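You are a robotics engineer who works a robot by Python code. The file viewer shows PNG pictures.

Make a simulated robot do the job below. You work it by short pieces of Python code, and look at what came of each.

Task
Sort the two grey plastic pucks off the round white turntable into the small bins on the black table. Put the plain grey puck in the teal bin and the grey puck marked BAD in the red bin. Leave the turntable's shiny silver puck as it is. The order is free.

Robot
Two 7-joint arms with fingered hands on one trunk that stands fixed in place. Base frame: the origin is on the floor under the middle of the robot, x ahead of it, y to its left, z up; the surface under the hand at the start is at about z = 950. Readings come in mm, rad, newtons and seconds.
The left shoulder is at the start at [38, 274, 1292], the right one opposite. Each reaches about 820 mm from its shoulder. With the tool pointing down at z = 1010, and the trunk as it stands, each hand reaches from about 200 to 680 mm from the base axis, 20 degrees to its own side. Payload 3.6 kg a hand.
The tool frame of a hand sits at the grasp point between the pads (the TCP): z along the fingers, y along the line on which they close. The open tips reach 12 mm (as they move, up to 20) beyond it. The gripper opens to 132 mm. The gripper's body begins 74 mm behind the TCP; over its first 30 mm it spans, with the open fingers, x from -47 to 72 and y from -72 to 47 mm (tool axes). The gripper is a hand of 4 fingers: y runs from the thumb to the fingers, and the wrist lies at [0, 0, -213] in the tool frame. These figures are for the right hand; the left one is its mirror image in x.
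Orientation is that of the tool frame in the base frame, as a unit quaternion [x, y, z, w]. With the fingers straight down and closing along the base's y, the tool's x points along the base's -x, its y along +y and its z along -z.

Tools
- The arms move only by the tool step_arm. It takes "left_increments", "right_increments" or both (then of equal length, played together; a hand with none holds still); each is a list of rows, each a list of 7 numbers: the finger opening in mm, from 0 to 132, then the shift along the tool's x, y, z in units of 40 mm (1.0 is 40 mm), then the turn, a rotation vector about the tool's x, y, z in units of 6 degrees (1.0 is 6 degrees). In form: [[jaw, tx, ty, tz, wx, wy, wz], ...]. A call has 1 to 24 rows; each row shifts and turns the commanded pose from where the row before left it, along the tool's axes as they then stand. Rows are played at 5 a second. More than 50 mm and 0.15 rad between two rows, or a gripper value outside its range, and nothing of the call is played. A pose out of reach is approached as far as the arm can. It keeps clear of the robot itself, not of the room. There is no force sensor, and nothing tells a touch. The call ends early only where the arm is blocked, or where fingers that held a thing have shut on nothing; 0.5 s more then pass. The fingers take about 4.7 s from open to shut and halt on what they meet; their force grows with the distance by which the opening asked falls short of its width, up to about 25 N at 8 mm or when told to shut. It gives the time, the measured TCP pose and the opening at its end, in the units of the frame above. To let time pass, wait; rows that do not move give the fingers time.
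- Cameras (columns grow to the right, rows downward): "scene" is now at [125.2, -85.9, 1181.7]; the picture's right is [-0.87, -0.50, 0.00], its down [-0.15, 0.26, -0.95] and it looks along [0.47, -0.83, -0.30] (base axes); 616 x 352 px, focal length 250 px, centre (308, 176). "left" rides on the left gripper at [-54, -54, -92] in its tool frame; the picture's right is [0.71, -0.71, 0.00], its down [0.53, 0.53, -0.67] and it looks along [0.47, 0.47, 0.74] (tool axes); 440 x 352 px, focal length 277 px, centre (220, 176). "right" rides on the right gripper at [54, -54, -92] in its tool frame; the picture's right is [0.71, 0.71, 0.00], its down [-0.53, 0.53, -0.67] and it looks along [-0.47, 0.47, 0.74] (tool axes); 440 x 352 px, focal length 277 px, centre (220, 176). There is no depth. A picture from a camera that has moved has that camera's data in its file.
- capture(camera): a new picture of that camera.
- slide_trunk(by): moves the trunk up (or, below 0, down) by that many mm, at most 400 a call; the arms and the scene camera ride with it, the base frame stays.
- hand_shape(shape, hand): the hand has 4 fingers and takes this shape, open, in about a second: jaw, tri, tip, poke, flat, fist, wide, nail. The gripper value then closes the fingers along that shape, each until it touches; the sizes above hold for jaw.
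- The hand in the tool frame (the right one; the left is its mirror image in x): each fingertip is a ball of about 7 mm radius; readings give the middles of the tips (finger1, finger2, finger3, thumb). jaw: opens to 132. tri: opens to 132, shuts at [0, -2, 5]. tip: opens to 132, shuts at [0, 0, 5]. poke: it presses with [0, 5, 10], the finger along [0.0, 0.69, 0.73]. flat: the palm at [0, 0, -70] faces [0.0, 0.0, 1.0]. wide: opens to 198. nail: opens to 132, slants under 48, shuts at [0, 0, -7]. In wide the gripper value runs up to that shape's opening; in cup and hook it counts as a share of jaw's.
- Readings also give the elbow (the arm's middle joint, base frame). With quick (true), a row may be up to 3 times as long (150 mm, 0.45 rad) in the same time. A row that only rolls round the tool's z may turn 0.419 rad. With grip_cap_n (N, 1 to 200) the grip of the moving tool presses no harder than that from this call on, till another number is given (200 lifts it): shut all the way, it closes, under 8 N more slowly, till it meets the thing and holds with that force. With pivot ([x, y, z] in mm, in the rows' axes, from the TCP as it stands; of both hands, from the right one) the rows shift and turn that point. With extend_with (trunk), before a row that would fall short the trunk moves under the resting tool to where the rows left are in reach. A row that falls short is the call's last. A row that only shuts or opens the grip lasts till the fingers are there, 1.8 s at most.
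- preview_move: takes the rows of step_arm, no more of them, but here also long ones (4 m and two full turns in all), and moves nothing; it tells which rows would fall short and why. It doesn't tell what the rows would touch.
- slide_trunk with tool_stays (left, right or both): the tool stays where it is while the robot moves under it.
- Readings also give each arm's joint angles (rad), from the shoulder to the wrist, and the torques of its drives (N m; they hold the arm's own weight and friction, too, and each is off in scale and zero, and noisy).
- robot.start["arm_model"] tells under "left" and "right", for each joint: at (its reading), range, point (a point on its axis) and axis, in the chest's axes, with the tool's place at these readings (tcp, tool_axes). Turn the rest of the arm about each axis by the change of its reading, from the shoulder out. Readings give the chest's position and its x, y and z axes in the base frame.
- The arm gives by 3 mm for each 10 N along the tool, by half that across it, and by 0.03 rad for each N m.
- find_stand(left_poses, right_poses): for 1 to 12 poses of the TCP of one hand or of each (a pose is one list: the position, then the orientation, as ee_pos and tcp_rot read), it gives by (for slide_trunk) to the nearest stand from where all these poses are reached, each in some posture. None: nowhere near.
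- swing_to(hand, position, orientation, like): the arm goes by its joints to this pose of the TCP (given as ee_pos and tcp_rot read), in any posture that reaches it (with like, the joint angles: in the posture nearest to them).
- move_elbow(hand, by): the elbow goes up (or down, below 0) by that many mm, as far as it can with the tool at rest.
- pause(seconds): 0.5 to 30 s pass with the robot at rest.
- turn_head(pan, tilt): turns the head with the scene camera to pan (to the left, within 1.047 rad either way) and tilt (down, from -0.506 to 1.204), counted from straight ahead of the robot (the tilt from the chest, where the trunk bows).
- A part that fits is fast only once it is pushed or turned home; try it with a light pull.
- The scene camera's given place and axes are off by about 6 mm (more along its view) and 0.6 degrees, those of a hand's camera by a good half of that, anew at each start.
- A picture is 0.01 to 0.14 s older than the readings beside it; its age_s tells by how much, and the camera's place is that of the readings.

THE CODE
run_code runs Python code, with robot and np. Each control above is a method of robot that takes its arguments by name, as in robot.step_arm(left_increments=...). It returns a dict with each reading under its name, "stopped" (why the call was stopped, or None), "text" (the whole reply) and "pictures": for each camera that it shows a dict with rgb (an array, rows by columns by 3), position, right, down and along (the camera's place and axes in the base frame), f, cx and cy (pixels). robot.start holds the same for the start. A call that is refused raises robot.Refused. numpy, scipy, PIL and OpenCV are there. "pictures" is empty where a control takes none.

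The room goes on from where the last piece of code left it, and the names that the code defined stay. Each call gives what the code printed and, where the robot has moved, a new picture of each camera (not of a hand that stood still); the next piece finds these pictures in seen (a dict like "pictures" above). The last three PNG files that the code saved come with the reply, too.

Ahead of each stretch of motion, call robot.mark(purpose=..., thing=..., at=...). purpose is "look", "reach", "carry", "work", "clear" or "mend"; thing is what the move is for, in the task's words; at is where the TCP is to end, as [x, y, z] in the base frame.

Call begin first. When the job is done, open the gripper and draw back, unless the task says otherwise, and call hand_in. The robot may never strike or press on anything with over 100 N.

Request:
begin()

```text
The code runs in /workdir/runs/start0.
clock: 0.0
left_ee_pos: [419.5, -7.8, 1282.0]
left_tcp_rot: [-0.001, 1.0, 0.0, 0.0]
left_gripper_width: 131.9
left_shape: jaw
left_fingertips: [[-73.0, -0.2, 5.6], [0.8, 73.7, 4.6], [73.8, 1.1, 5.5], [0.4, -73.4, 5.2]]
left_joint angles: [2.115, 0.496, -1.422, 1.29, -1.002, 1.651, -0.323]
left_joint torques: [9.74, 8.35, 4.28, -2.08, -0.05, 0.06, 0.09]
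left_elbow: [302.4, 256.0, 1459.4]
right_ee_pos: [263.4, -404.4, 1280.9]
right_tcp_rot: [0.0, 1.0, 0.0, 0.0]
right_gripper_width: 132.2
right_shape: jaw
right_fingertips: [[71.2, -0.1, 5.2], [-0.2, 71.4, 4.8], [-71.7, 0.4, 5.3], [-0.1, -72.9, 6.0]]
right_joint angles: [0.527, 2.135, -0.023, 2.105, -0.833, 1.71, 2.164]
right_joint torques: [5.47, 10.07, 4.53, -2.75, -0.02, 0.04, -0.01]
right_elbow: [17.8, -545.5, 1435.2]
trunk travel left (down, up): [-539.0, 137.0]
chest position: [3.3, -0.3, 1261.6]
chest axes: [[1.0, -0.0002, -0.0058], [0.0002, 1.0, 0.0001], [0.0058, -0.0001, 1.0]]
head pan, tilt: [-1.051, 0.3]
at 0 s; pictures: scene, right, left
```

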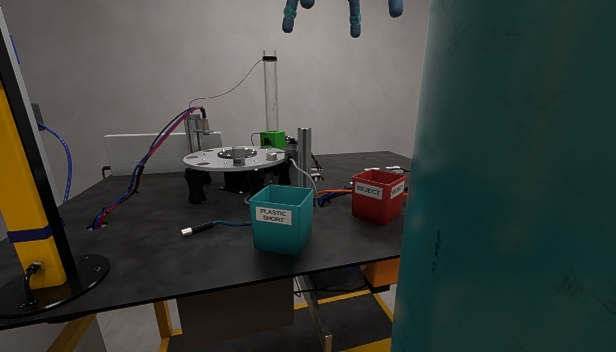

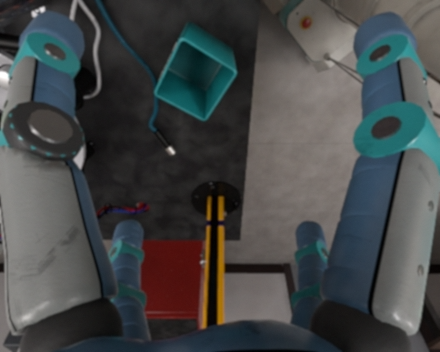

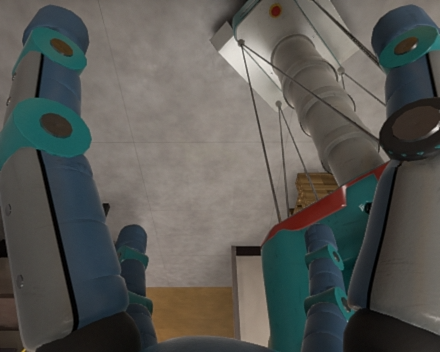

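```python
from PIL import Image
import json
s=robot.start
print(s.keys())
for k,p in s['pictures'].items():
    print(k,{a:(b if a!='rgb' else b.shape) for a,b in p.items()})
print(s['arm_model'])
def save(p,name,box=None,sc=3):
    im=Image.fromarray(np.array(p['rgb'],dtype=np.uint8))
    if box: im=im.crop(box)
    im=im.resize((int(im.width*sc),int(im.height*sc)),Image.BICUBIC); im.save(name)
save(s['pictures']['scene'],'a.png',(160,100,420,270),5)
save(s['pictures']['right'],'b.png',None,2.5)
save(s['pictures']['scene'],'c.png',None,2.2)
```

```text
dict_keys(['stopped', 'text', 'clock', 'left_ee_pos', 'left_tcp_rot', 'left_gripper_width', 'left_shape', 'left_fingertips', 'left_joint angles', 'left_joint torques', 'left_elbow', 'right_ee_pos', 'right_tcp_rot', 'right_gripper_width', 'right_shape', 'right_fingertips', 'right_joint angles', 'right_joint torques', 'right_elbow', 'trunk travel left (down, up)', 'chest position', 'chest axes', 'head pan, tilt', 'pictures', 'arm_model'])
scene {'position': array([ 125.2,  -85.9, 1181.7]), 'right': array([-8.675e-01, -4.974e-01,  5.000e-04]), 'down': array([-0.1479,  0.257 , -0.955 ]), 'along': array([ 0.4749, -0.8286, -0.2965]), 'f': 250.4, 'cx': 308.0, 'cy': 176.0, 'age_s': 0.051, 'rgb': (352, 616, 3)}
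right {'position': array([ 208.6, -459.7, 1372.7]), 'right': array([-7.070e-01,  7.072e-01, -1.000e-04]), 'down': array([0.5269, 0.527 , 0.6668]), 'along': array([ 0.4716,  0.4714, -0.7451]), 'f': 277.2, 'cx': 220.0, 'cy': 176.0, 'age_s': 0.047, 'rgb': (352, 440, 3)}
left {'position': array([ 473. ,  -61.9, 1373.6]), 'right': array([-0.706 , -0.7082,  0.0011]), 'down': array([-0.5267,  0.5262,  0.6675]), 'along': array([-0.4734,  0.4706, -0.7445]), 'f': 277.2, 'cx': 220.0, 'cy': 176.0, 'age_s': 0.056, 'rgb': (352, 440, 3)}
{'left': {'at': [2.11482, 0.49567, -1.42297, 1.28997, -1.00252, 1.65021, -0.32341], 'range': [[-1.15192, 2.96706], [-0.40143, 2.56563], [-2.56563, 2.56563], [0.03491, 2.51327], [-2.86234, 2.86234], [-2.00713, 2.00713], [-3.00197, 3.00197]], 'point': [[19.2, 214.7, 1.5], [36.4, 273.7, 30.6], [114.9, 277.0, 81.5], [300.7, 255.8, 198.0], [352.7, 177.8, 221.4], [414.9, -7.2, 237.5], [415.3, -7.3, 182.5]], 'axis': [[0.0002, -0.9554, -0.2955], [-0.5181, -0.2528, 0.8171], [-0.839, -0.0357, -0.543], [0.537, 0.1076, -0.8367], [-0.3174, 0.9447, -0.0822], [0.9478, 0.3189, 0.006], [-0.0066, 0.0008, 1.0]], 'slides': [False, False, False, False, False, False, False], 'tcp': [416.3, -7.4, 24.6], 'tool_axes': [[-1.0, -0.0011, -0.0066], [-0.0011, 1.0, -0.0008], [0.0066, -0.0008, -1.0]]}, 'right': {'at': [0.52726, 2.13541, -0.02339, 2.10557, -0.83305, 1.71042, 2.16456], 'range': [[-1.15192, 2.96706], [-0.40143, 2.56563], [-2.56563, 2.56563], [0.03491, 2.51327], [-2.86234, 2.86234], [-2.00713, 2.00713], [-3.00197, 3.00197]], 'point': [[19.2, -214.5, 1.5], [29.3, -281.7, 4.1], [16.9, -361.8, 51.0], [13.6, -544.6, 174.0], [98.9, -513.0, 206.8], [259.5, -404.5, 235.0], [259.8, -404.5, 180.0]], 'axis': [[-0.0002, -0.9553, 0.2956], [-0.8639, -0.1487, -0.4813], [-0.1319, -0.8553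, 0.5011], [-0.4659, 0.4997, 0.7303], [0.8201, 0.5538, 0.1442], [-0.5593, 0.829, -0.0029], [0.0058, 0.0004, -1.0]], 'slides': [False, False, False, False, False, False, False], 'tcp': [260.8, -404.4, 22.1], 'tool_axes': [[-1.0, 0.0002, -0.0058], [0.0001, 1.0, 0.0004], [0.0058, 0.0004, -1.0]]}}
at 0 s; pictures: a.png, b.png, c.png
```

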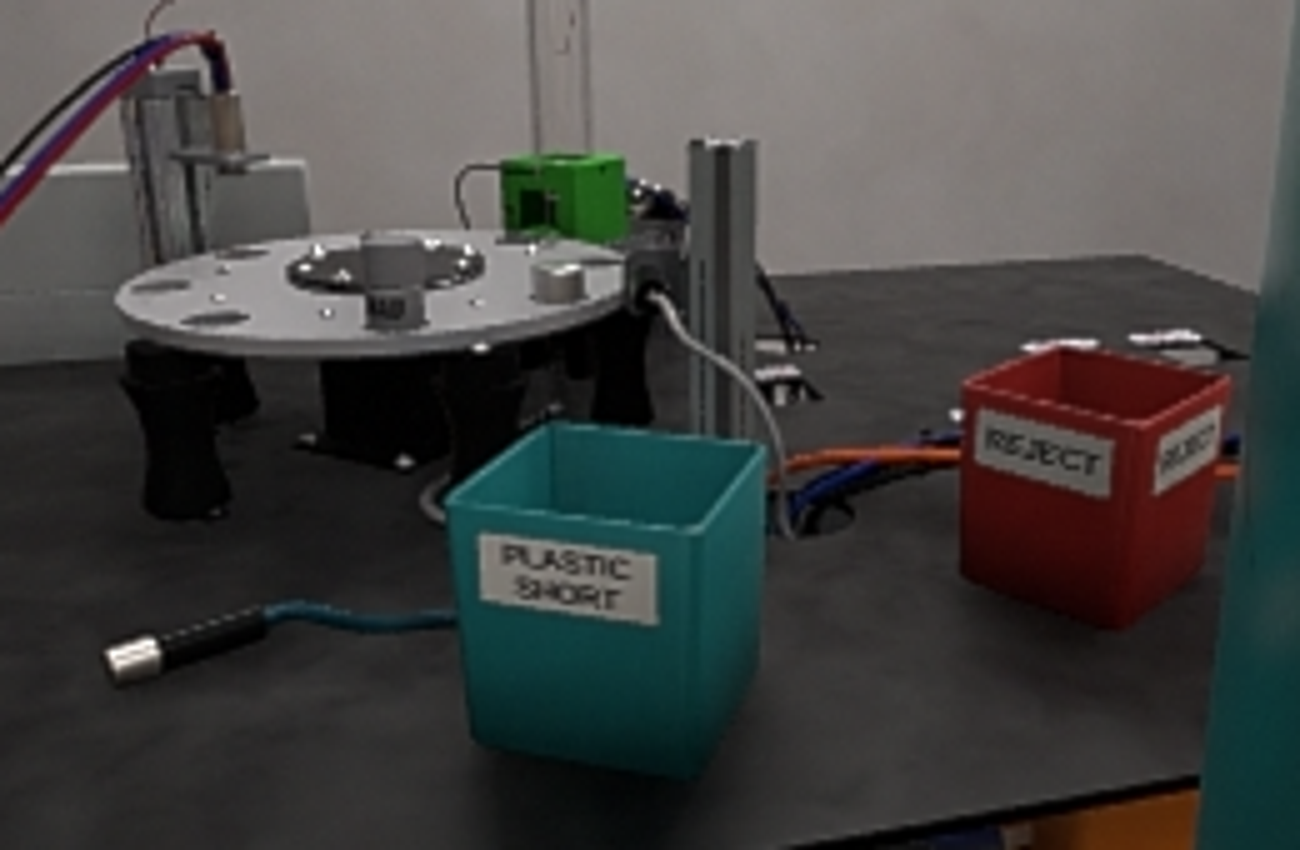

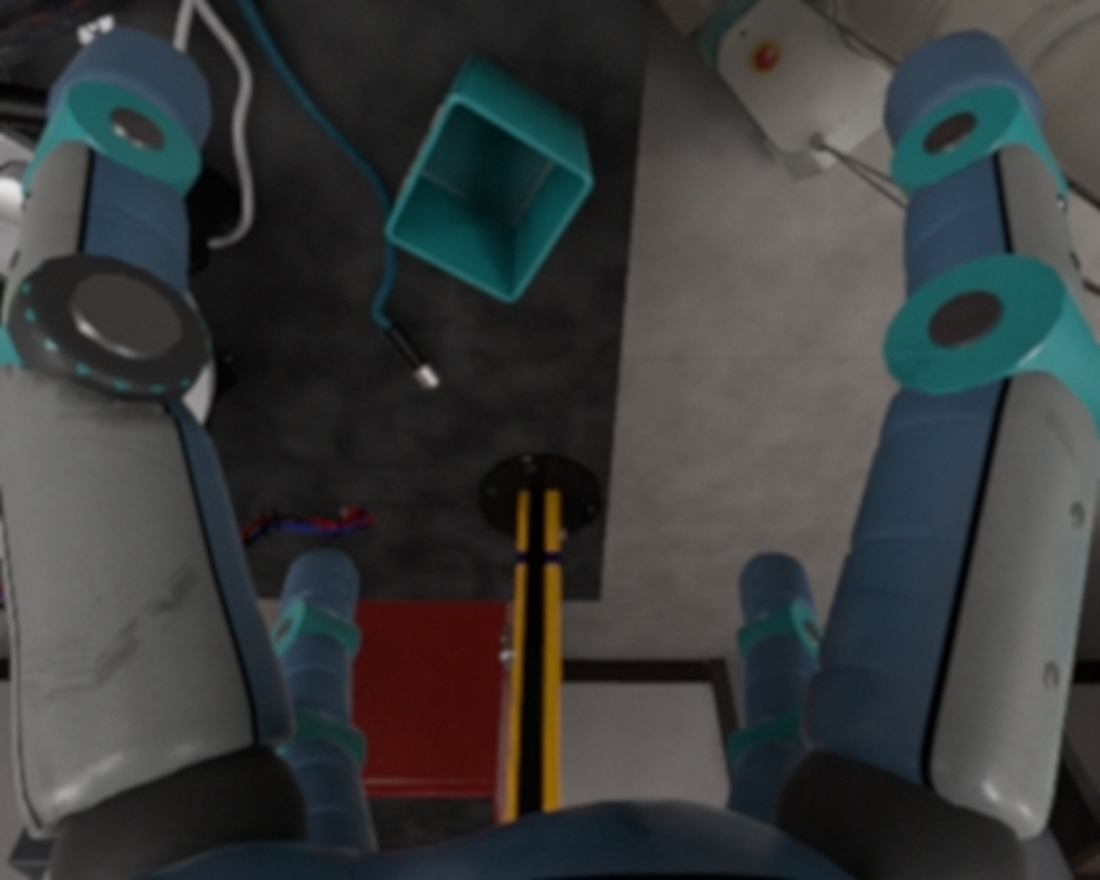

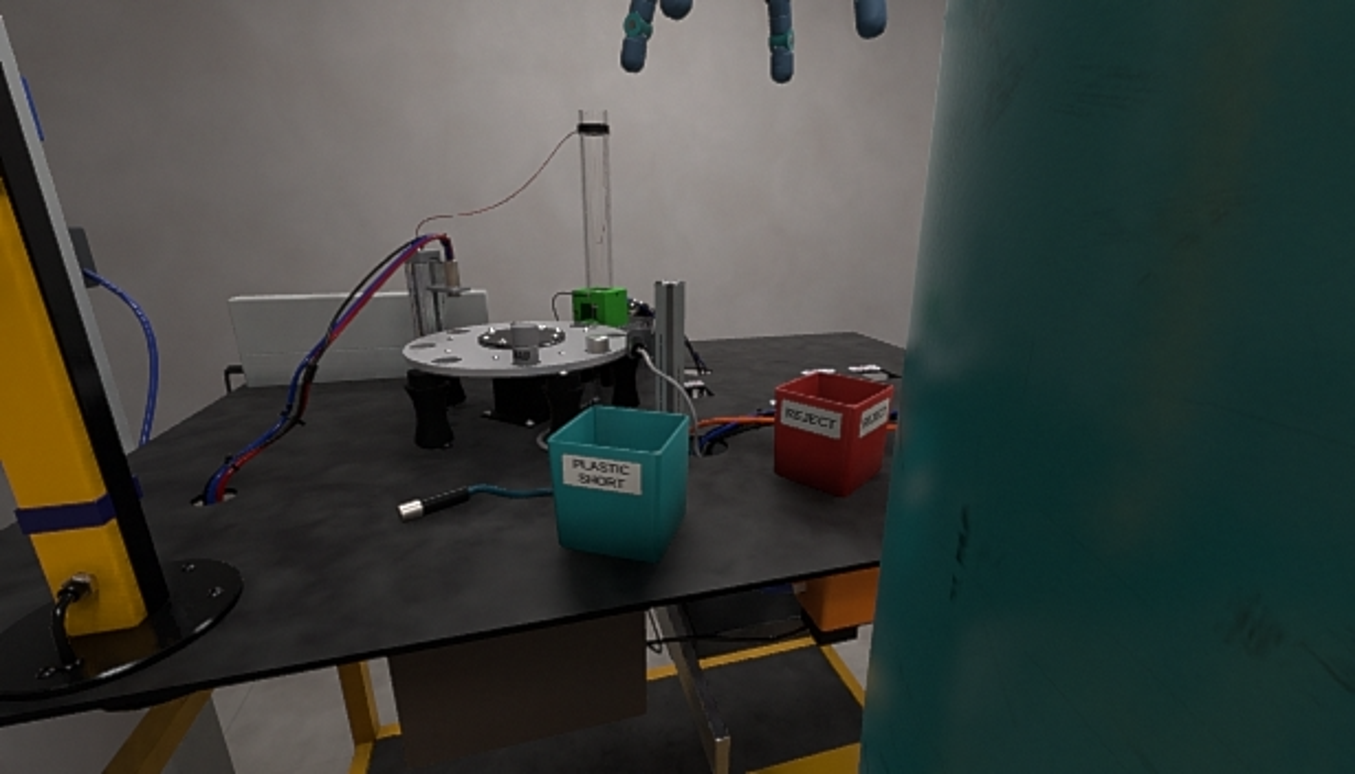

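```python
def avg(cam,n=6):
    L=[robot.capture(camera=cam)['pictures'][cam] for _ in range(n)]
    p=dict(L[-1]); p['rgb']=np.clip(np.mean([np.array(l['rgb'],float) for l in L],0),0,255)
    return p
S0=avg('scene'); R0=avg('right')
save(S0,'a.png',(215,135,295,180),16)
save(R0,'b.png',(0,0,110,190),6)
def ray(p,u,v):
    d=np.array(p['along'])+(u-p['cx'])/p['f']*np.array(p['right'])+(v-p['cy'])/p['f']*np.array(p['down'])
    return np.array(p['position'],float),d/np.linalg.norm(d)
def onz(p,u,v,z):
    o,d=ray(p,u,v); return o+d*(z-o[2])/d[2]
def tri(*obs):
    A=np.zeros((3,3));b=np.zeros(3);rs=[]
    for p,u,v in obs:
        o,d=ray(p,u,v);M=np.eye(3)-np.outer(d,d);A+=M;b+=M@o;rs.append((o,M))
    x=np.linalg.solve(A,b); return x.round(1),[round(float(np.linalg.norm(M@(x-o))),1) for o,M in rs]
def proj(p,x):
    d=np.array(x,float)-p['position']; z=d@p['along']
    return np.array([p['cx']+p['f']*(d@p['right'])/z,p['cy']+p['f']*(d@p['down'])/z])
# teal corners
sc=[(160+447/5,100+497/5),(160+553/5,100+423/5),(160+765/5,100+443/5),(160+697/5,100+531/5)]
rc=[(512/2.5,300/2.5),(388/2.5,236/2.5),(455/2.5,94/2.5),(592/2.5,180/2.5)]
for a,b in zip(sc,rc): print(tri((S0,*a),(R0,*b)))
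print('sensor',tri((S0,160+125/5,100+662/5),(R0,428/2.5,378/2.5)))
print('silver',tri((S0,160+557/5,100+270/5),(R0,5/2.5,195/2.5)))
```

```text
(array([ 363.1, -335.3, 1041.2]), [2.4, 2.4])
(array([ 380.5, -405.6, 1040. ]), [1.6, 1.6])
(array([ 306. , -424.1, 1040.1]), [3.3, 3.3])
(array([ 288.4, -352.7, 1040.6]), [2.9, 2.9])
sensor (array([ 487.6, -307.2,  966.3]), [1.7, 1.7])
silver (array([ 485.4, -546.6, 1054.5]), [3.3, 3.3])
at 0 s; pictures: a.png, b.png
```

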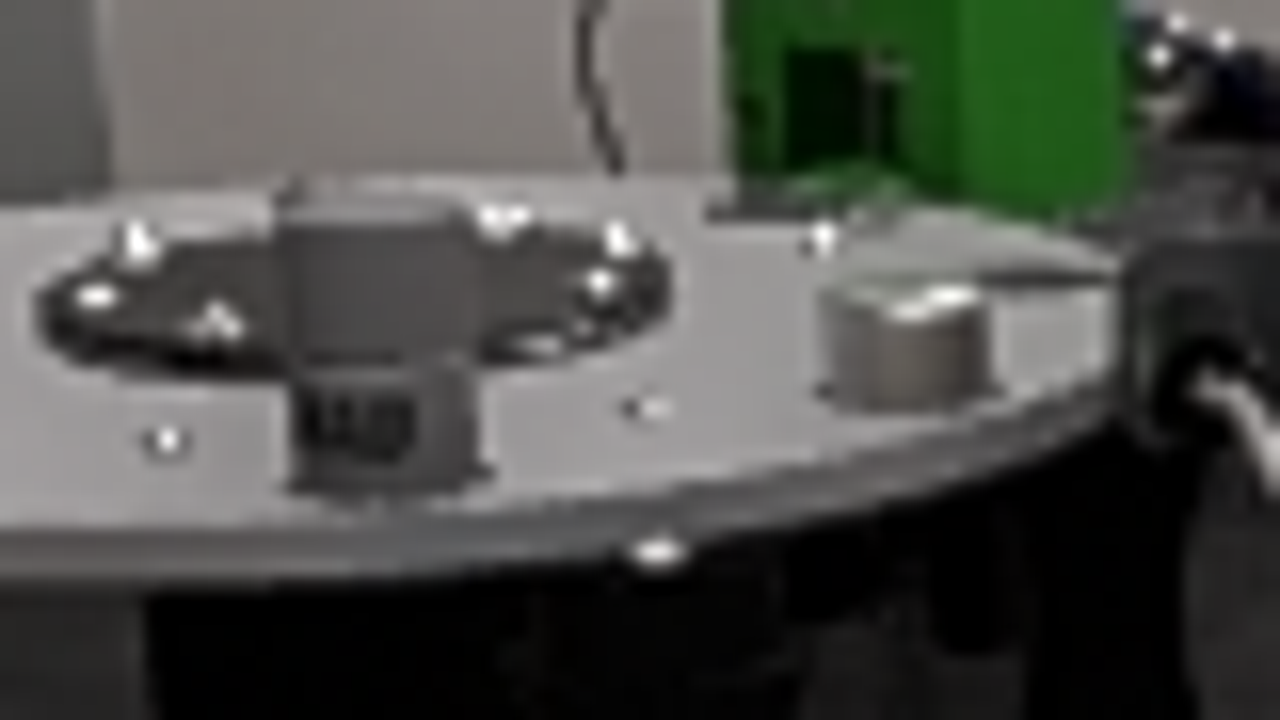

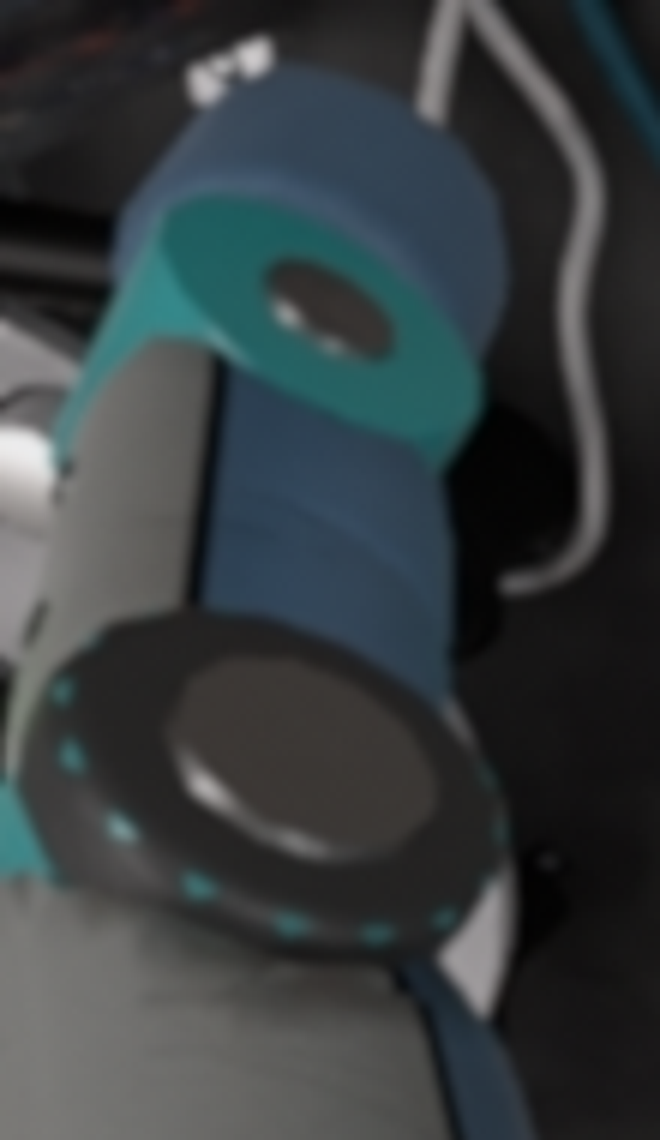

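```python
print('leg foot',onz(S0,197,202,950), 'leg2',onz(S0,160+622/5,100+420/5,950))
print('teal foot',onz(S0,160+690/5,100+778/5,950),onz(S0,160+472/5,100+740/5,950))
print('red foot',onz(S0,160+1120/5,100+630/5,950),onz(S0,160+963/5,100+578/5,950),onz(S0,160+1210/5,100+567/5,950))
for u,v in [(962,383),(1062,347),(1232,378),(1140,423)]: print('red top',onz(S0,160+u/5,100+v/5,1040))
for z in (1030,1040,1050,1060):
    pts=np.array([onz(S0,160+u/5,100+v/5,z)[:2] for u,v in [(115,298),(160,322),(250,339),(350,341),(450,337),(550,322),(615,297),(200,253),(300,237),(450,229),(140,275)]])
    A=np.c_[2*pts,np.ones(len(pts))];c=np.linalg.lstsq(A,(pts**2).sum(1),rcond=None)[0]
    print(z,c[:2],np.sqrt(c[2]+c[0]**2+c[1]**2),'BAD',onz(S0,215+385/16,135+480/16,z),'silver',onz(S0,215+908/16,135+395/16,z))
print('post top',tri((S0,160+723/5,100+143/5),(R0,230/6,72/6)))
print('yellow post base',tri((S0,100/2.2,620/2.2),(R0,540/2.5,495/2.5)))
```

```text
leg foot [ 619.22838624 -426.19108373  950.        ] leg2 [ 516.21149627 -633.88232331  950.        ]
teal foot [ 303.78144594 -366.60802566  950.        ] [ 375.90793252 -348.84272099  950.        ]
red foot [ 211.81507739 -527.4944879   950.        ] [ 278.99404864 -539.80710649  950.        ] [ 192.31617534 -601.57474915  950.        ]
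red top [ 277.34797463 -520.52681778 1040.        ]
red top [ 258.7948862  -589.21748856 1040.        ]
red top [ 189.72625039 -578.36568707 1040.        ]
red top [ 208.14489137 -507.24061716 1040.        ]
1030 [ 634.97615387 -587.83113079] 142.63082080754646 BAD [ 554.19547511 -504.60450686 1030.        ] silver [ 520.13160014 -586.4793767  1030.        ]
1040 [ 601.37192487 -554.74404241] 133.22865727376396 BAD [ 525.91627438 -477.00368241 1040.        ] silver [ 494.09787567 -553.48139537 1040.        ]
1050 [ 567.76769588 -521.65695402] 123.82649373999064 BAD [ 497.63707365 -449.40285796 1050.        ] silver [ 468.06415121 -520.48341405 1050.        ]
1060 [ 534.16346688 -488.56986564] 114.42433020621874 BAD [ 469.35787291 -421.80203352 1060.        ] silver [ 442.03042674 -487.48543272 1060.        ]
post top (array([ 364.3, -521.3, 1119.2]), [16.8, 16.8])
yellow post base (array([ 529.1, -151.3,  959.8]), [8.1, 8.1])
at 0 s; pictures: none, as the robot has not moved
```

```python
from scipy.spatial.transform import Rotation as Rot, Slerp
state=dict(robot.start)
def Ryaw(deg): return Rot.from_euler('z',deg,degrees=True)*Rot.from_quat([0,1,0,0])
def rows_from(poses,jaws):
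    p=np.array(state['right_ee_pos'],float);R=Rot.from_quat(state['right_tcp_rot']);rows=[]
    for (q,Q),j in zip(poses,jaws):
        t=R.inv().apply(q-p)/40; w=np.degrees((R.inv()*Q).as_rotvec())/6
        rows.append([float(j),*map(float,t),*map(float,w)]);p,R=q,Q
    return rows
def plan(ctrl,yaw,j0,j1,n,ease=True):
    # Bezier path from the present pose through control points
    P=np.array([state['right_ee_pos']]+list(ctrl),float)
    def bez(t):
        Q=P.copy()
        while len(Q)>1: Q=(1-t)*Q[:-1]+t*Q[1:]
        return Q[0]
    ts=np.linspace(0,1,400);C=np.array([bez(t) for t in ts]);L=np.r_[0,np.cumsum(np.linalg.norm(np.diff(C,axis=0),axis=1))]
    u=np.arange(1,n+1)/n
    s=(0.35*u+0.65*(3*u**2-2*u**3)) if ease else u
    sl=Slerp([0,1],Rot.concatenate([Rot.from_quat(state['right_tcp_rot']),Ryaw(yaw)]))
    poses=[(np.array([np.interp(x*L[-1],L,C[:,k]) for k in range(3)]),sl(min(x,1))) for x in s]
    return rows_from(poses,j0+(j1-j0)*u),poses
def go(rows,**kw):
    r=robot.step_arm(right_increments=rows,**kw); state.update(r)
    print('stopped',r['stopped'],'t',r['clock']);
    for k in ('right_ee_pos','right_tcp_rot','right_gripper_width','right_fingertips','right_joint angles','right_joint torques','right_elbow','chest position'): print(k,r.get(k))
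    return r
rows,poses=plan([[400,-435,1270],[485,-457,1195]],-31,132,84,11)
print(robot.preview_move(right_increments=rows)['text'])
print(robot.find_stand(right_poses=[[510,-465,1055,*Ryaw(-31).as_quat()],[334,-379,1000,*Ryaw(-31).as_quat()],[510,-465,1055,*Ryaw(-57).as_quat()],[233,-549,1000,*Ryaw(-57).as_quat()]])['text'])
```

```text
every row is in reach
right fingertips at the last pose, as now bent (base frame): [[423.0, -420.0, 1191.0], [522.0, -395.0, 1191.0], [546.0, -494.0, 1191.0], [447.0, -519.0, 1191.0]]
by: 0.0
at 0 s; pictures: scene
```

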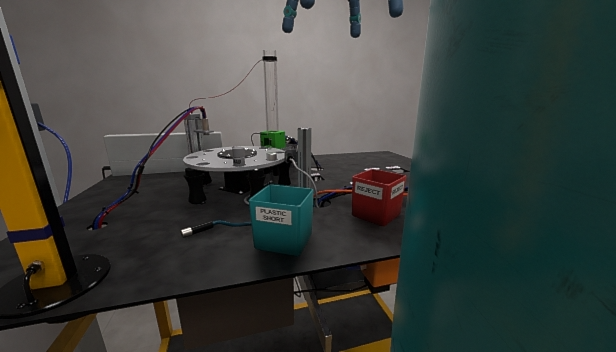

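```python
robot.mark(purpose="reach",thing="plain grey puck",at=[510,-465,1080])
r=go(rows)
S1=avg('scene');R1=avg('right')
save(R1,'a.png',None,3);save(S1,'b.png',(150,10,420,200),5)
```

```text
stopped None t 3.5
right_ee_pos [485.3, -458.1, 1196.4]
right_tcp_rot [0.266, 0.964, 0.001, -0.001]
right_gripper_width 83.9
right_fingertips [[48.1, 0.4, 6.8], [-0.3, 48.5, 6.3], [-48.2, 0.1, 5.9], [0.0, -48.7, 4.8]]
right_joint angles [-0.997, 2.555, 0.836, 1.19, -0.841, 1.421, 2.22]
right_joint torques [16.73, 1.63, 4.05, -2.78, 0.08, 0.05, 0.07]
right_elbow [195.5, -465.3, 1431.7]
chest position [3.5, -0.4, 1262.1]
at 3 s; pictures: scene, right, a.png, b.png
```

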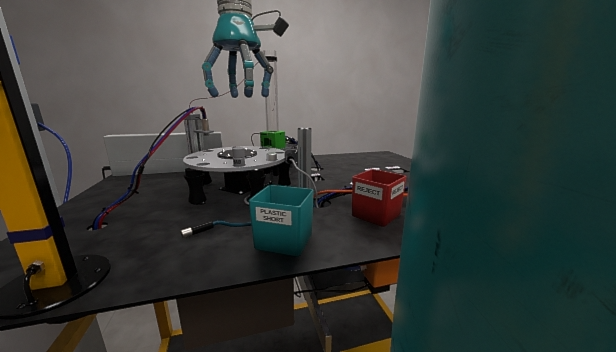

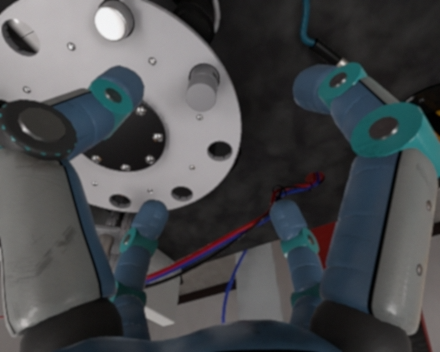

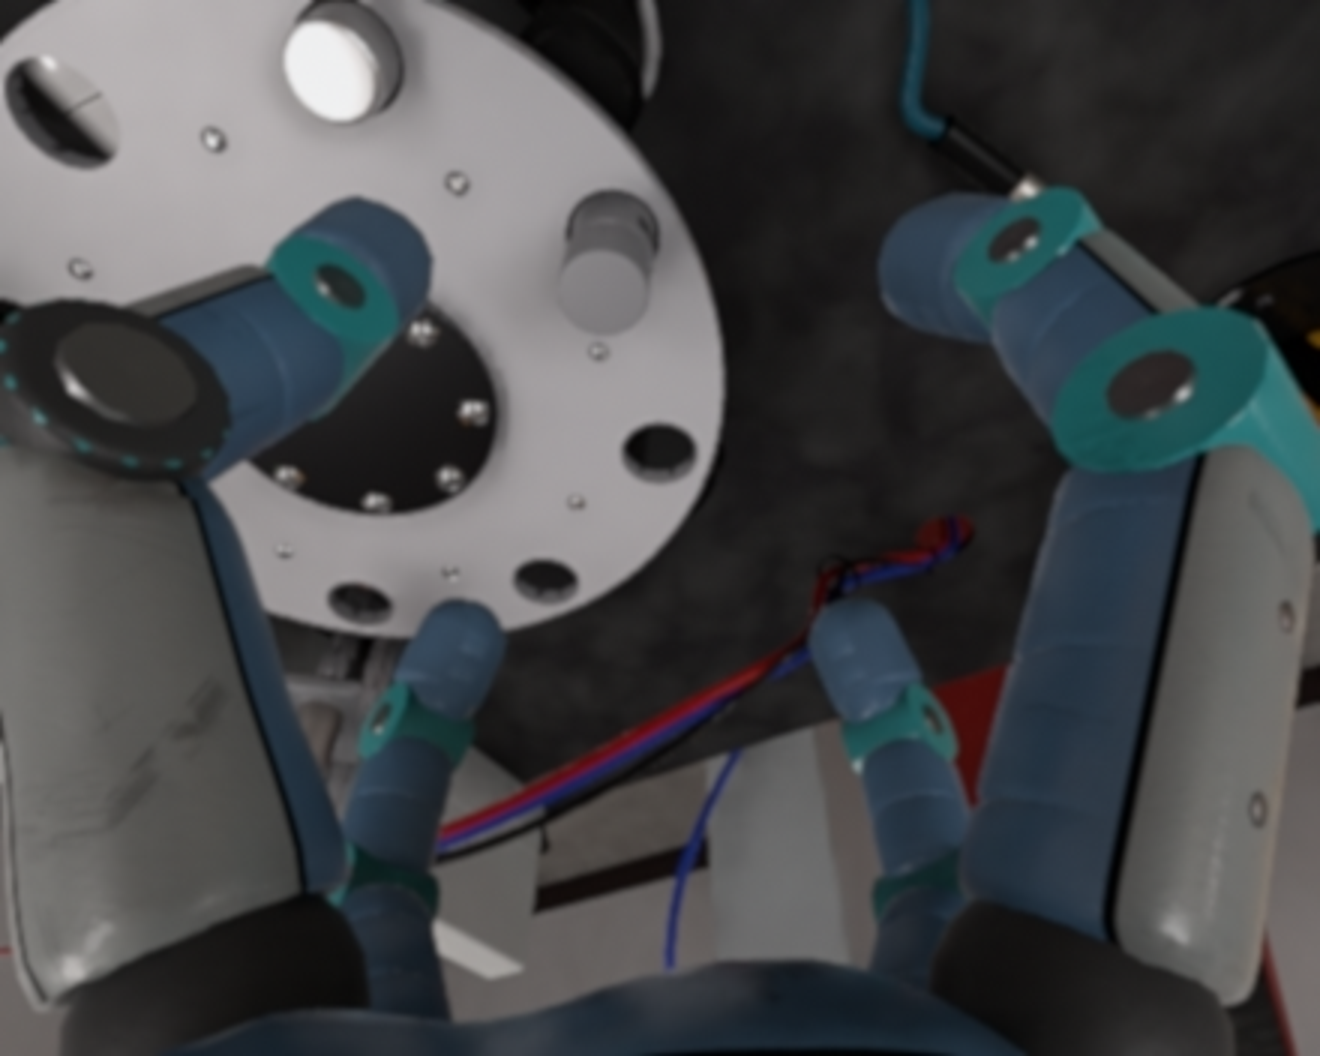

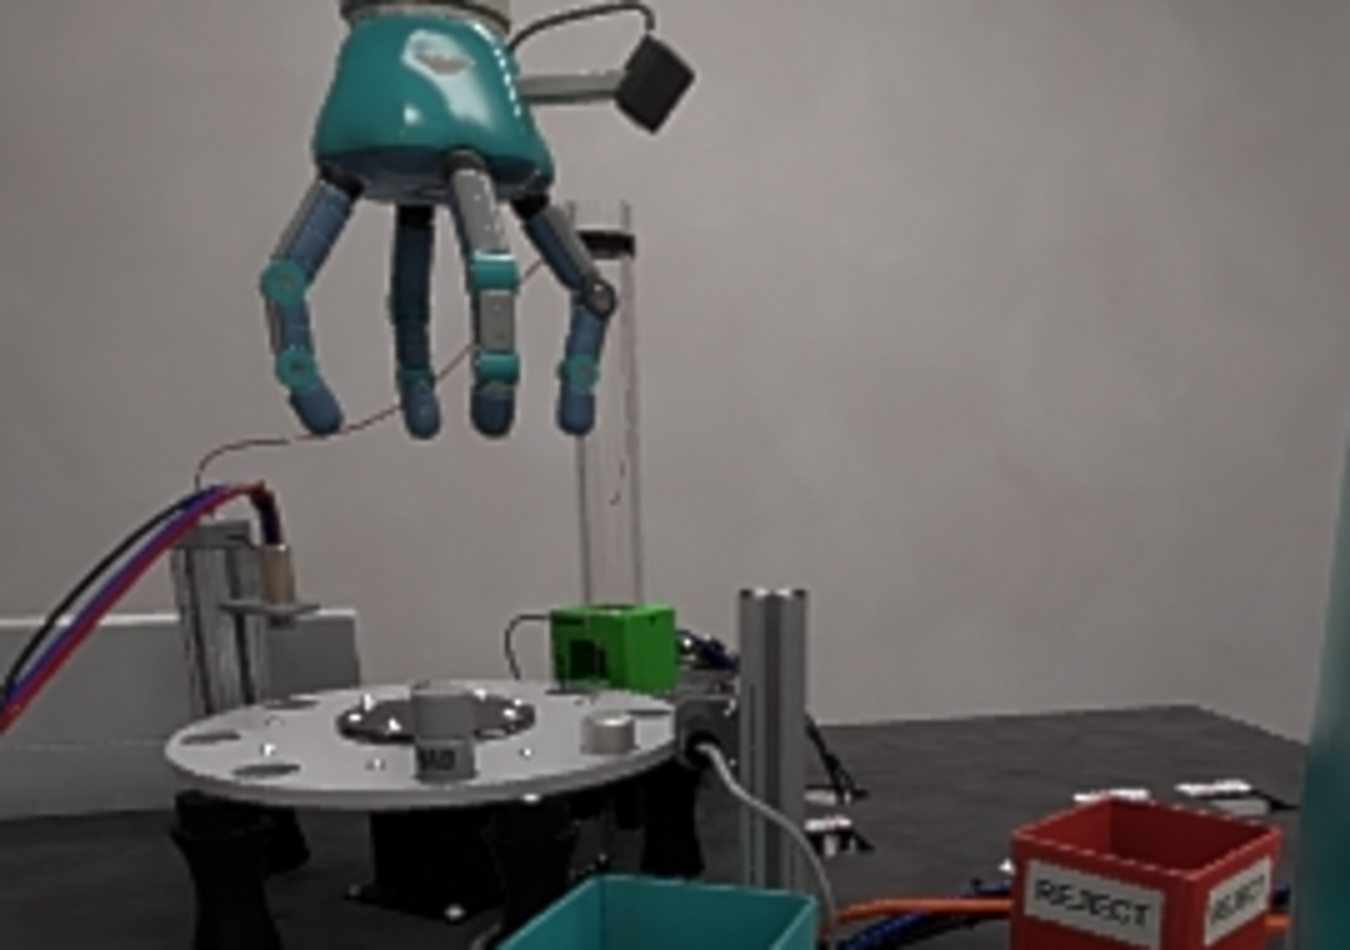

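```python
from PIL import ImageDraw
def tips():
    R=Rot.from_quat(state['right_tcp_rot']);return R.apply(np.array(state['right_fingertips']))+state['right_ee_pos']
def show(p,name,box,sc,pts=(),curves=(),gain=1):
    im=Image.fromarray(np.clip(np.array(p['rgb'])*gain,0,255).astype(np.uint8)).crop(box);im=im.resize((int(im.width*sc),int(im.height*sc)),Image.BICUBIC);d=ImageDraw.Draw(im)
    f=lambda x:tuple((proj(p,x)-box[:2])*sc)
    for x in pts:
        u,v=f(x);d.line([u-6,v,u+6,v],fill='yellow');d.line([u,v-6,u,v+6],fill='yellow')
    for c in curves: d.line([f(x) for x in c],fill='lime')
    im.save(name)
def circ(c,r): return [np.array(c)+[r*np.cos(a),r*np.sin(a),0] for a in np.linspace(0,2*np.pi,48)]
T1=tips();print(T1)
print('top',tri((S1,150+442/5,10+688/5),(R1,603/3,292/3)))
print('base',tri((S1,150+445/5,10+774/5),(R1,613/3,232/3)))
print('silver top',tri((S1,150+608/5,10+718/5),(R1,331/3,72/3)))
print('hole',tri((S1,150+267/5,10+770/5),(R1,659/3,452/3)))
print('hole2',tri((S1,150+210/5,10+737/5),(R1,546/3,581/3)))
print('screw',tri((S1,150+527/5,10+752/5),(R1,457/3,183/3)))
print('screw',tri((S1,150+376/5,10+764/5),(R1,598/3,351/3)))
print('screw',tri((S1,150+269/5,10+750/5),(R1,576/3,501/3)))
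print('sensor cable end',tri((R0,386/2.5,326/2.5),(R1,947/3,128/3)),tri((S0,160+267/5,100+619/5),(R1,947/3,128/3)))
show(S1,'a.png',(195,70,285,110),14,T1)
show(R1,'b.png',(0,0,440,352),3,T1)
show(R1,'c.png',(170,50,240,125),14)
```

```text
[[ 444.20209249 -433.07331484 1189.71890518]
 [ 510.42063569 -416.60140672 1190.16698958]
 [ 526.72243979 -482.71747986 1190.38159759]
 [ 460.31885318 -499.89683297 1191.53203767]]
top (array([ 511.2, -466. , 1082.4]), [0.9, 0.9])
base (array([ 510.8, -464.5, 1045.2]), [1.8, 1.8])
silver top (array([ 482.4, -541.7, 1058.8]), [1.7, 1.7])
hole (array([ 585.8, -431.9, 1044.8]), [0.6, 0.6])
hole2 (array([ 663.3, -461.1, 1044.4]), [1.1, 1.1])
screw (array([ 506.8, -511.2, 1045.8]), [1.1, 1.1])
screw (array([ 550.4, -461.5, 1045.4]), [1.0, 1.0])
screw (array([ 616.2, -457.1, 1044.8]), [0.6, 0.6])
sensor cable end (array([ 474. , -353.4,  963.8]), [2.4, 2.4]) (array([ 474.1, -352.1,  966.1]), [0.3, 0.3])
at 3 s; pictures: a.png, b.png, c.png
```

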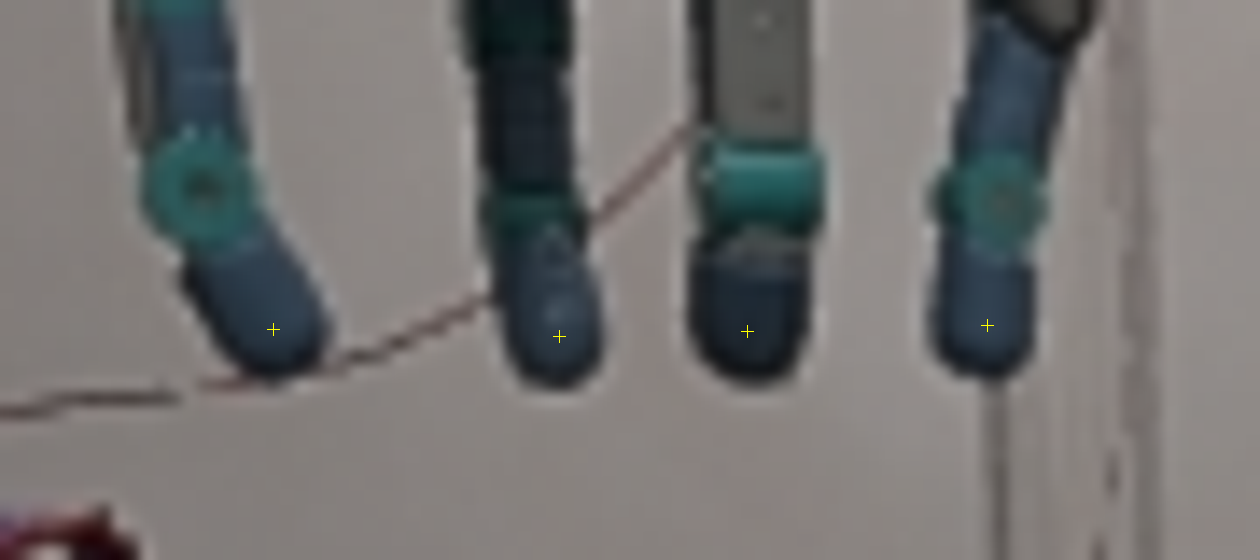

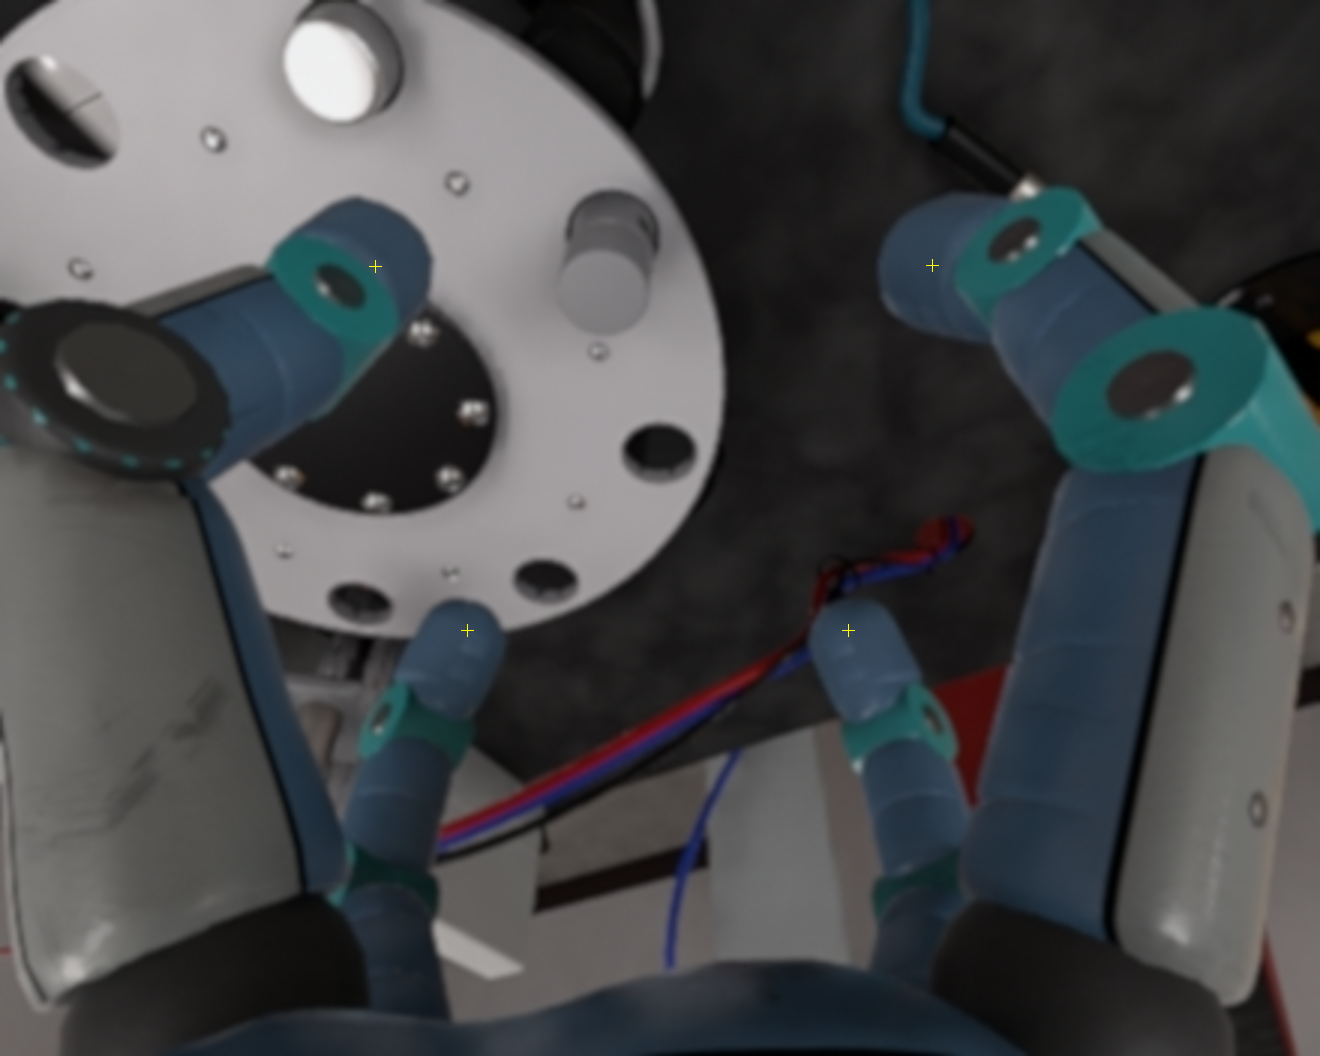

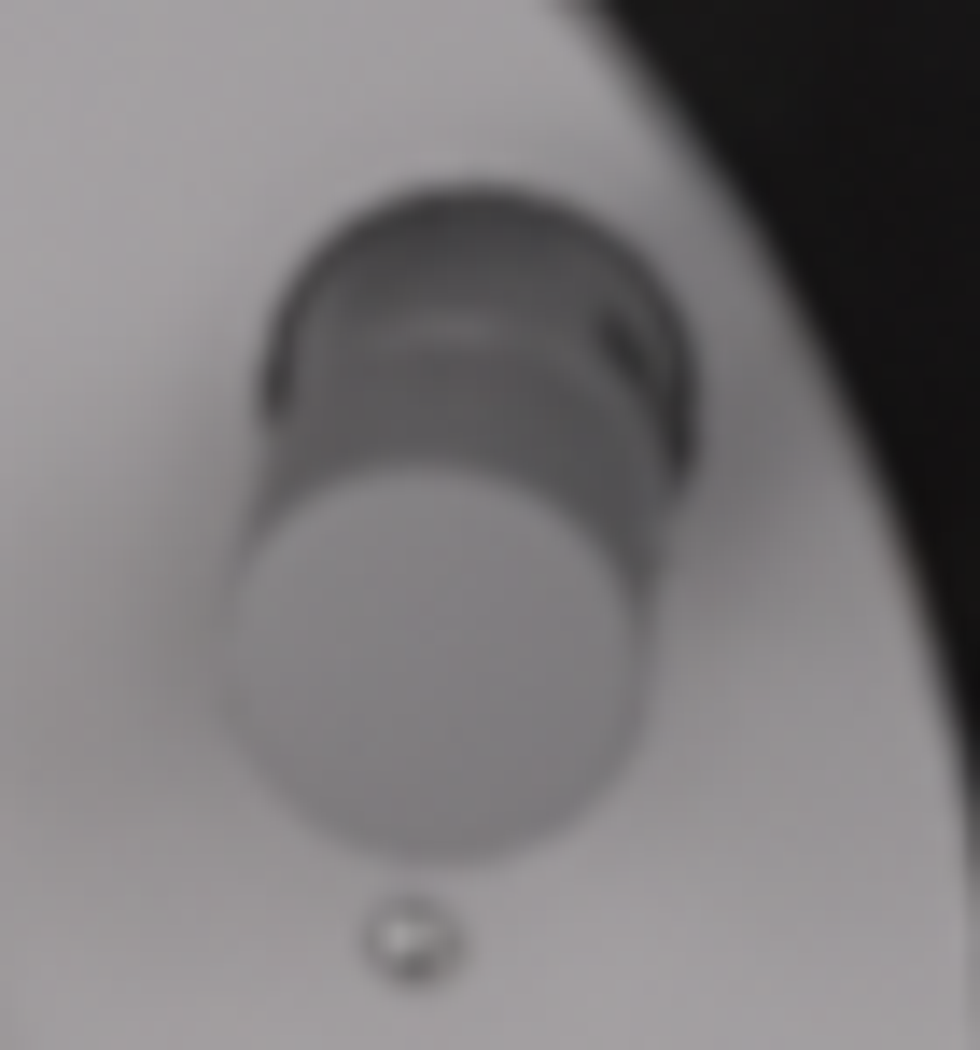

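```python
robot.mark(purpose="reach",thing="plain grey puck",at=[511,-466,1080])
rows,poses=plan([[511,-466,1160],[511,-466,1130],[511,-466,1080]],-31,84,46,9)
r=go(rows)
S2=avg('scene');R2=avg('right');T2=tips();print(T2)
cs=[circ([511.2,-466,1082.4],12.4),circ([511.2,-466,1062.5],12.4),circ([510.8,-464.5,1045],14)]
show(R2,'a.png',(110,90,330,266),6,T2,cs);show(S2,'b.png',(190,90,300,180),11,T2)
```

```text
stopped None t 4.7
right_ee_pos [499.7, -462.9, 1165.6]
right_tcp_rot [0.266, 0.964, 0.001, -0.001]
right_gripper_width 65.4
right_fingertips [[39.1, -0.3, 4.9], [0.2, 39.2, 4.9], [-38.6, -0.5, 5.2], [-0.2, -40.1, 5.1]]
right_joint angles [-1.164, 2.564, 0.993, 1.122, -0.925, 1.412, 2.218]
right_joint torques [17.65, -1.48, 4.28, -2.61, -0.04, 0.01, 0.01]
right_elbow [208.1, -474.5, 1408.8]
chest position [3.5, -0.3, 1261.8]
[[ 465.9722119  -443.09429891 1160.79578163]
 [ 519.6240957  -429.13243225 1160.75523182]
 [ 532.57418459 -483.11124219 1160.30437196]
 [ 479.30040498 -497.41561336 1160.44355185]]
at 5 s; pictures: scene, right, a.png, b.png
```

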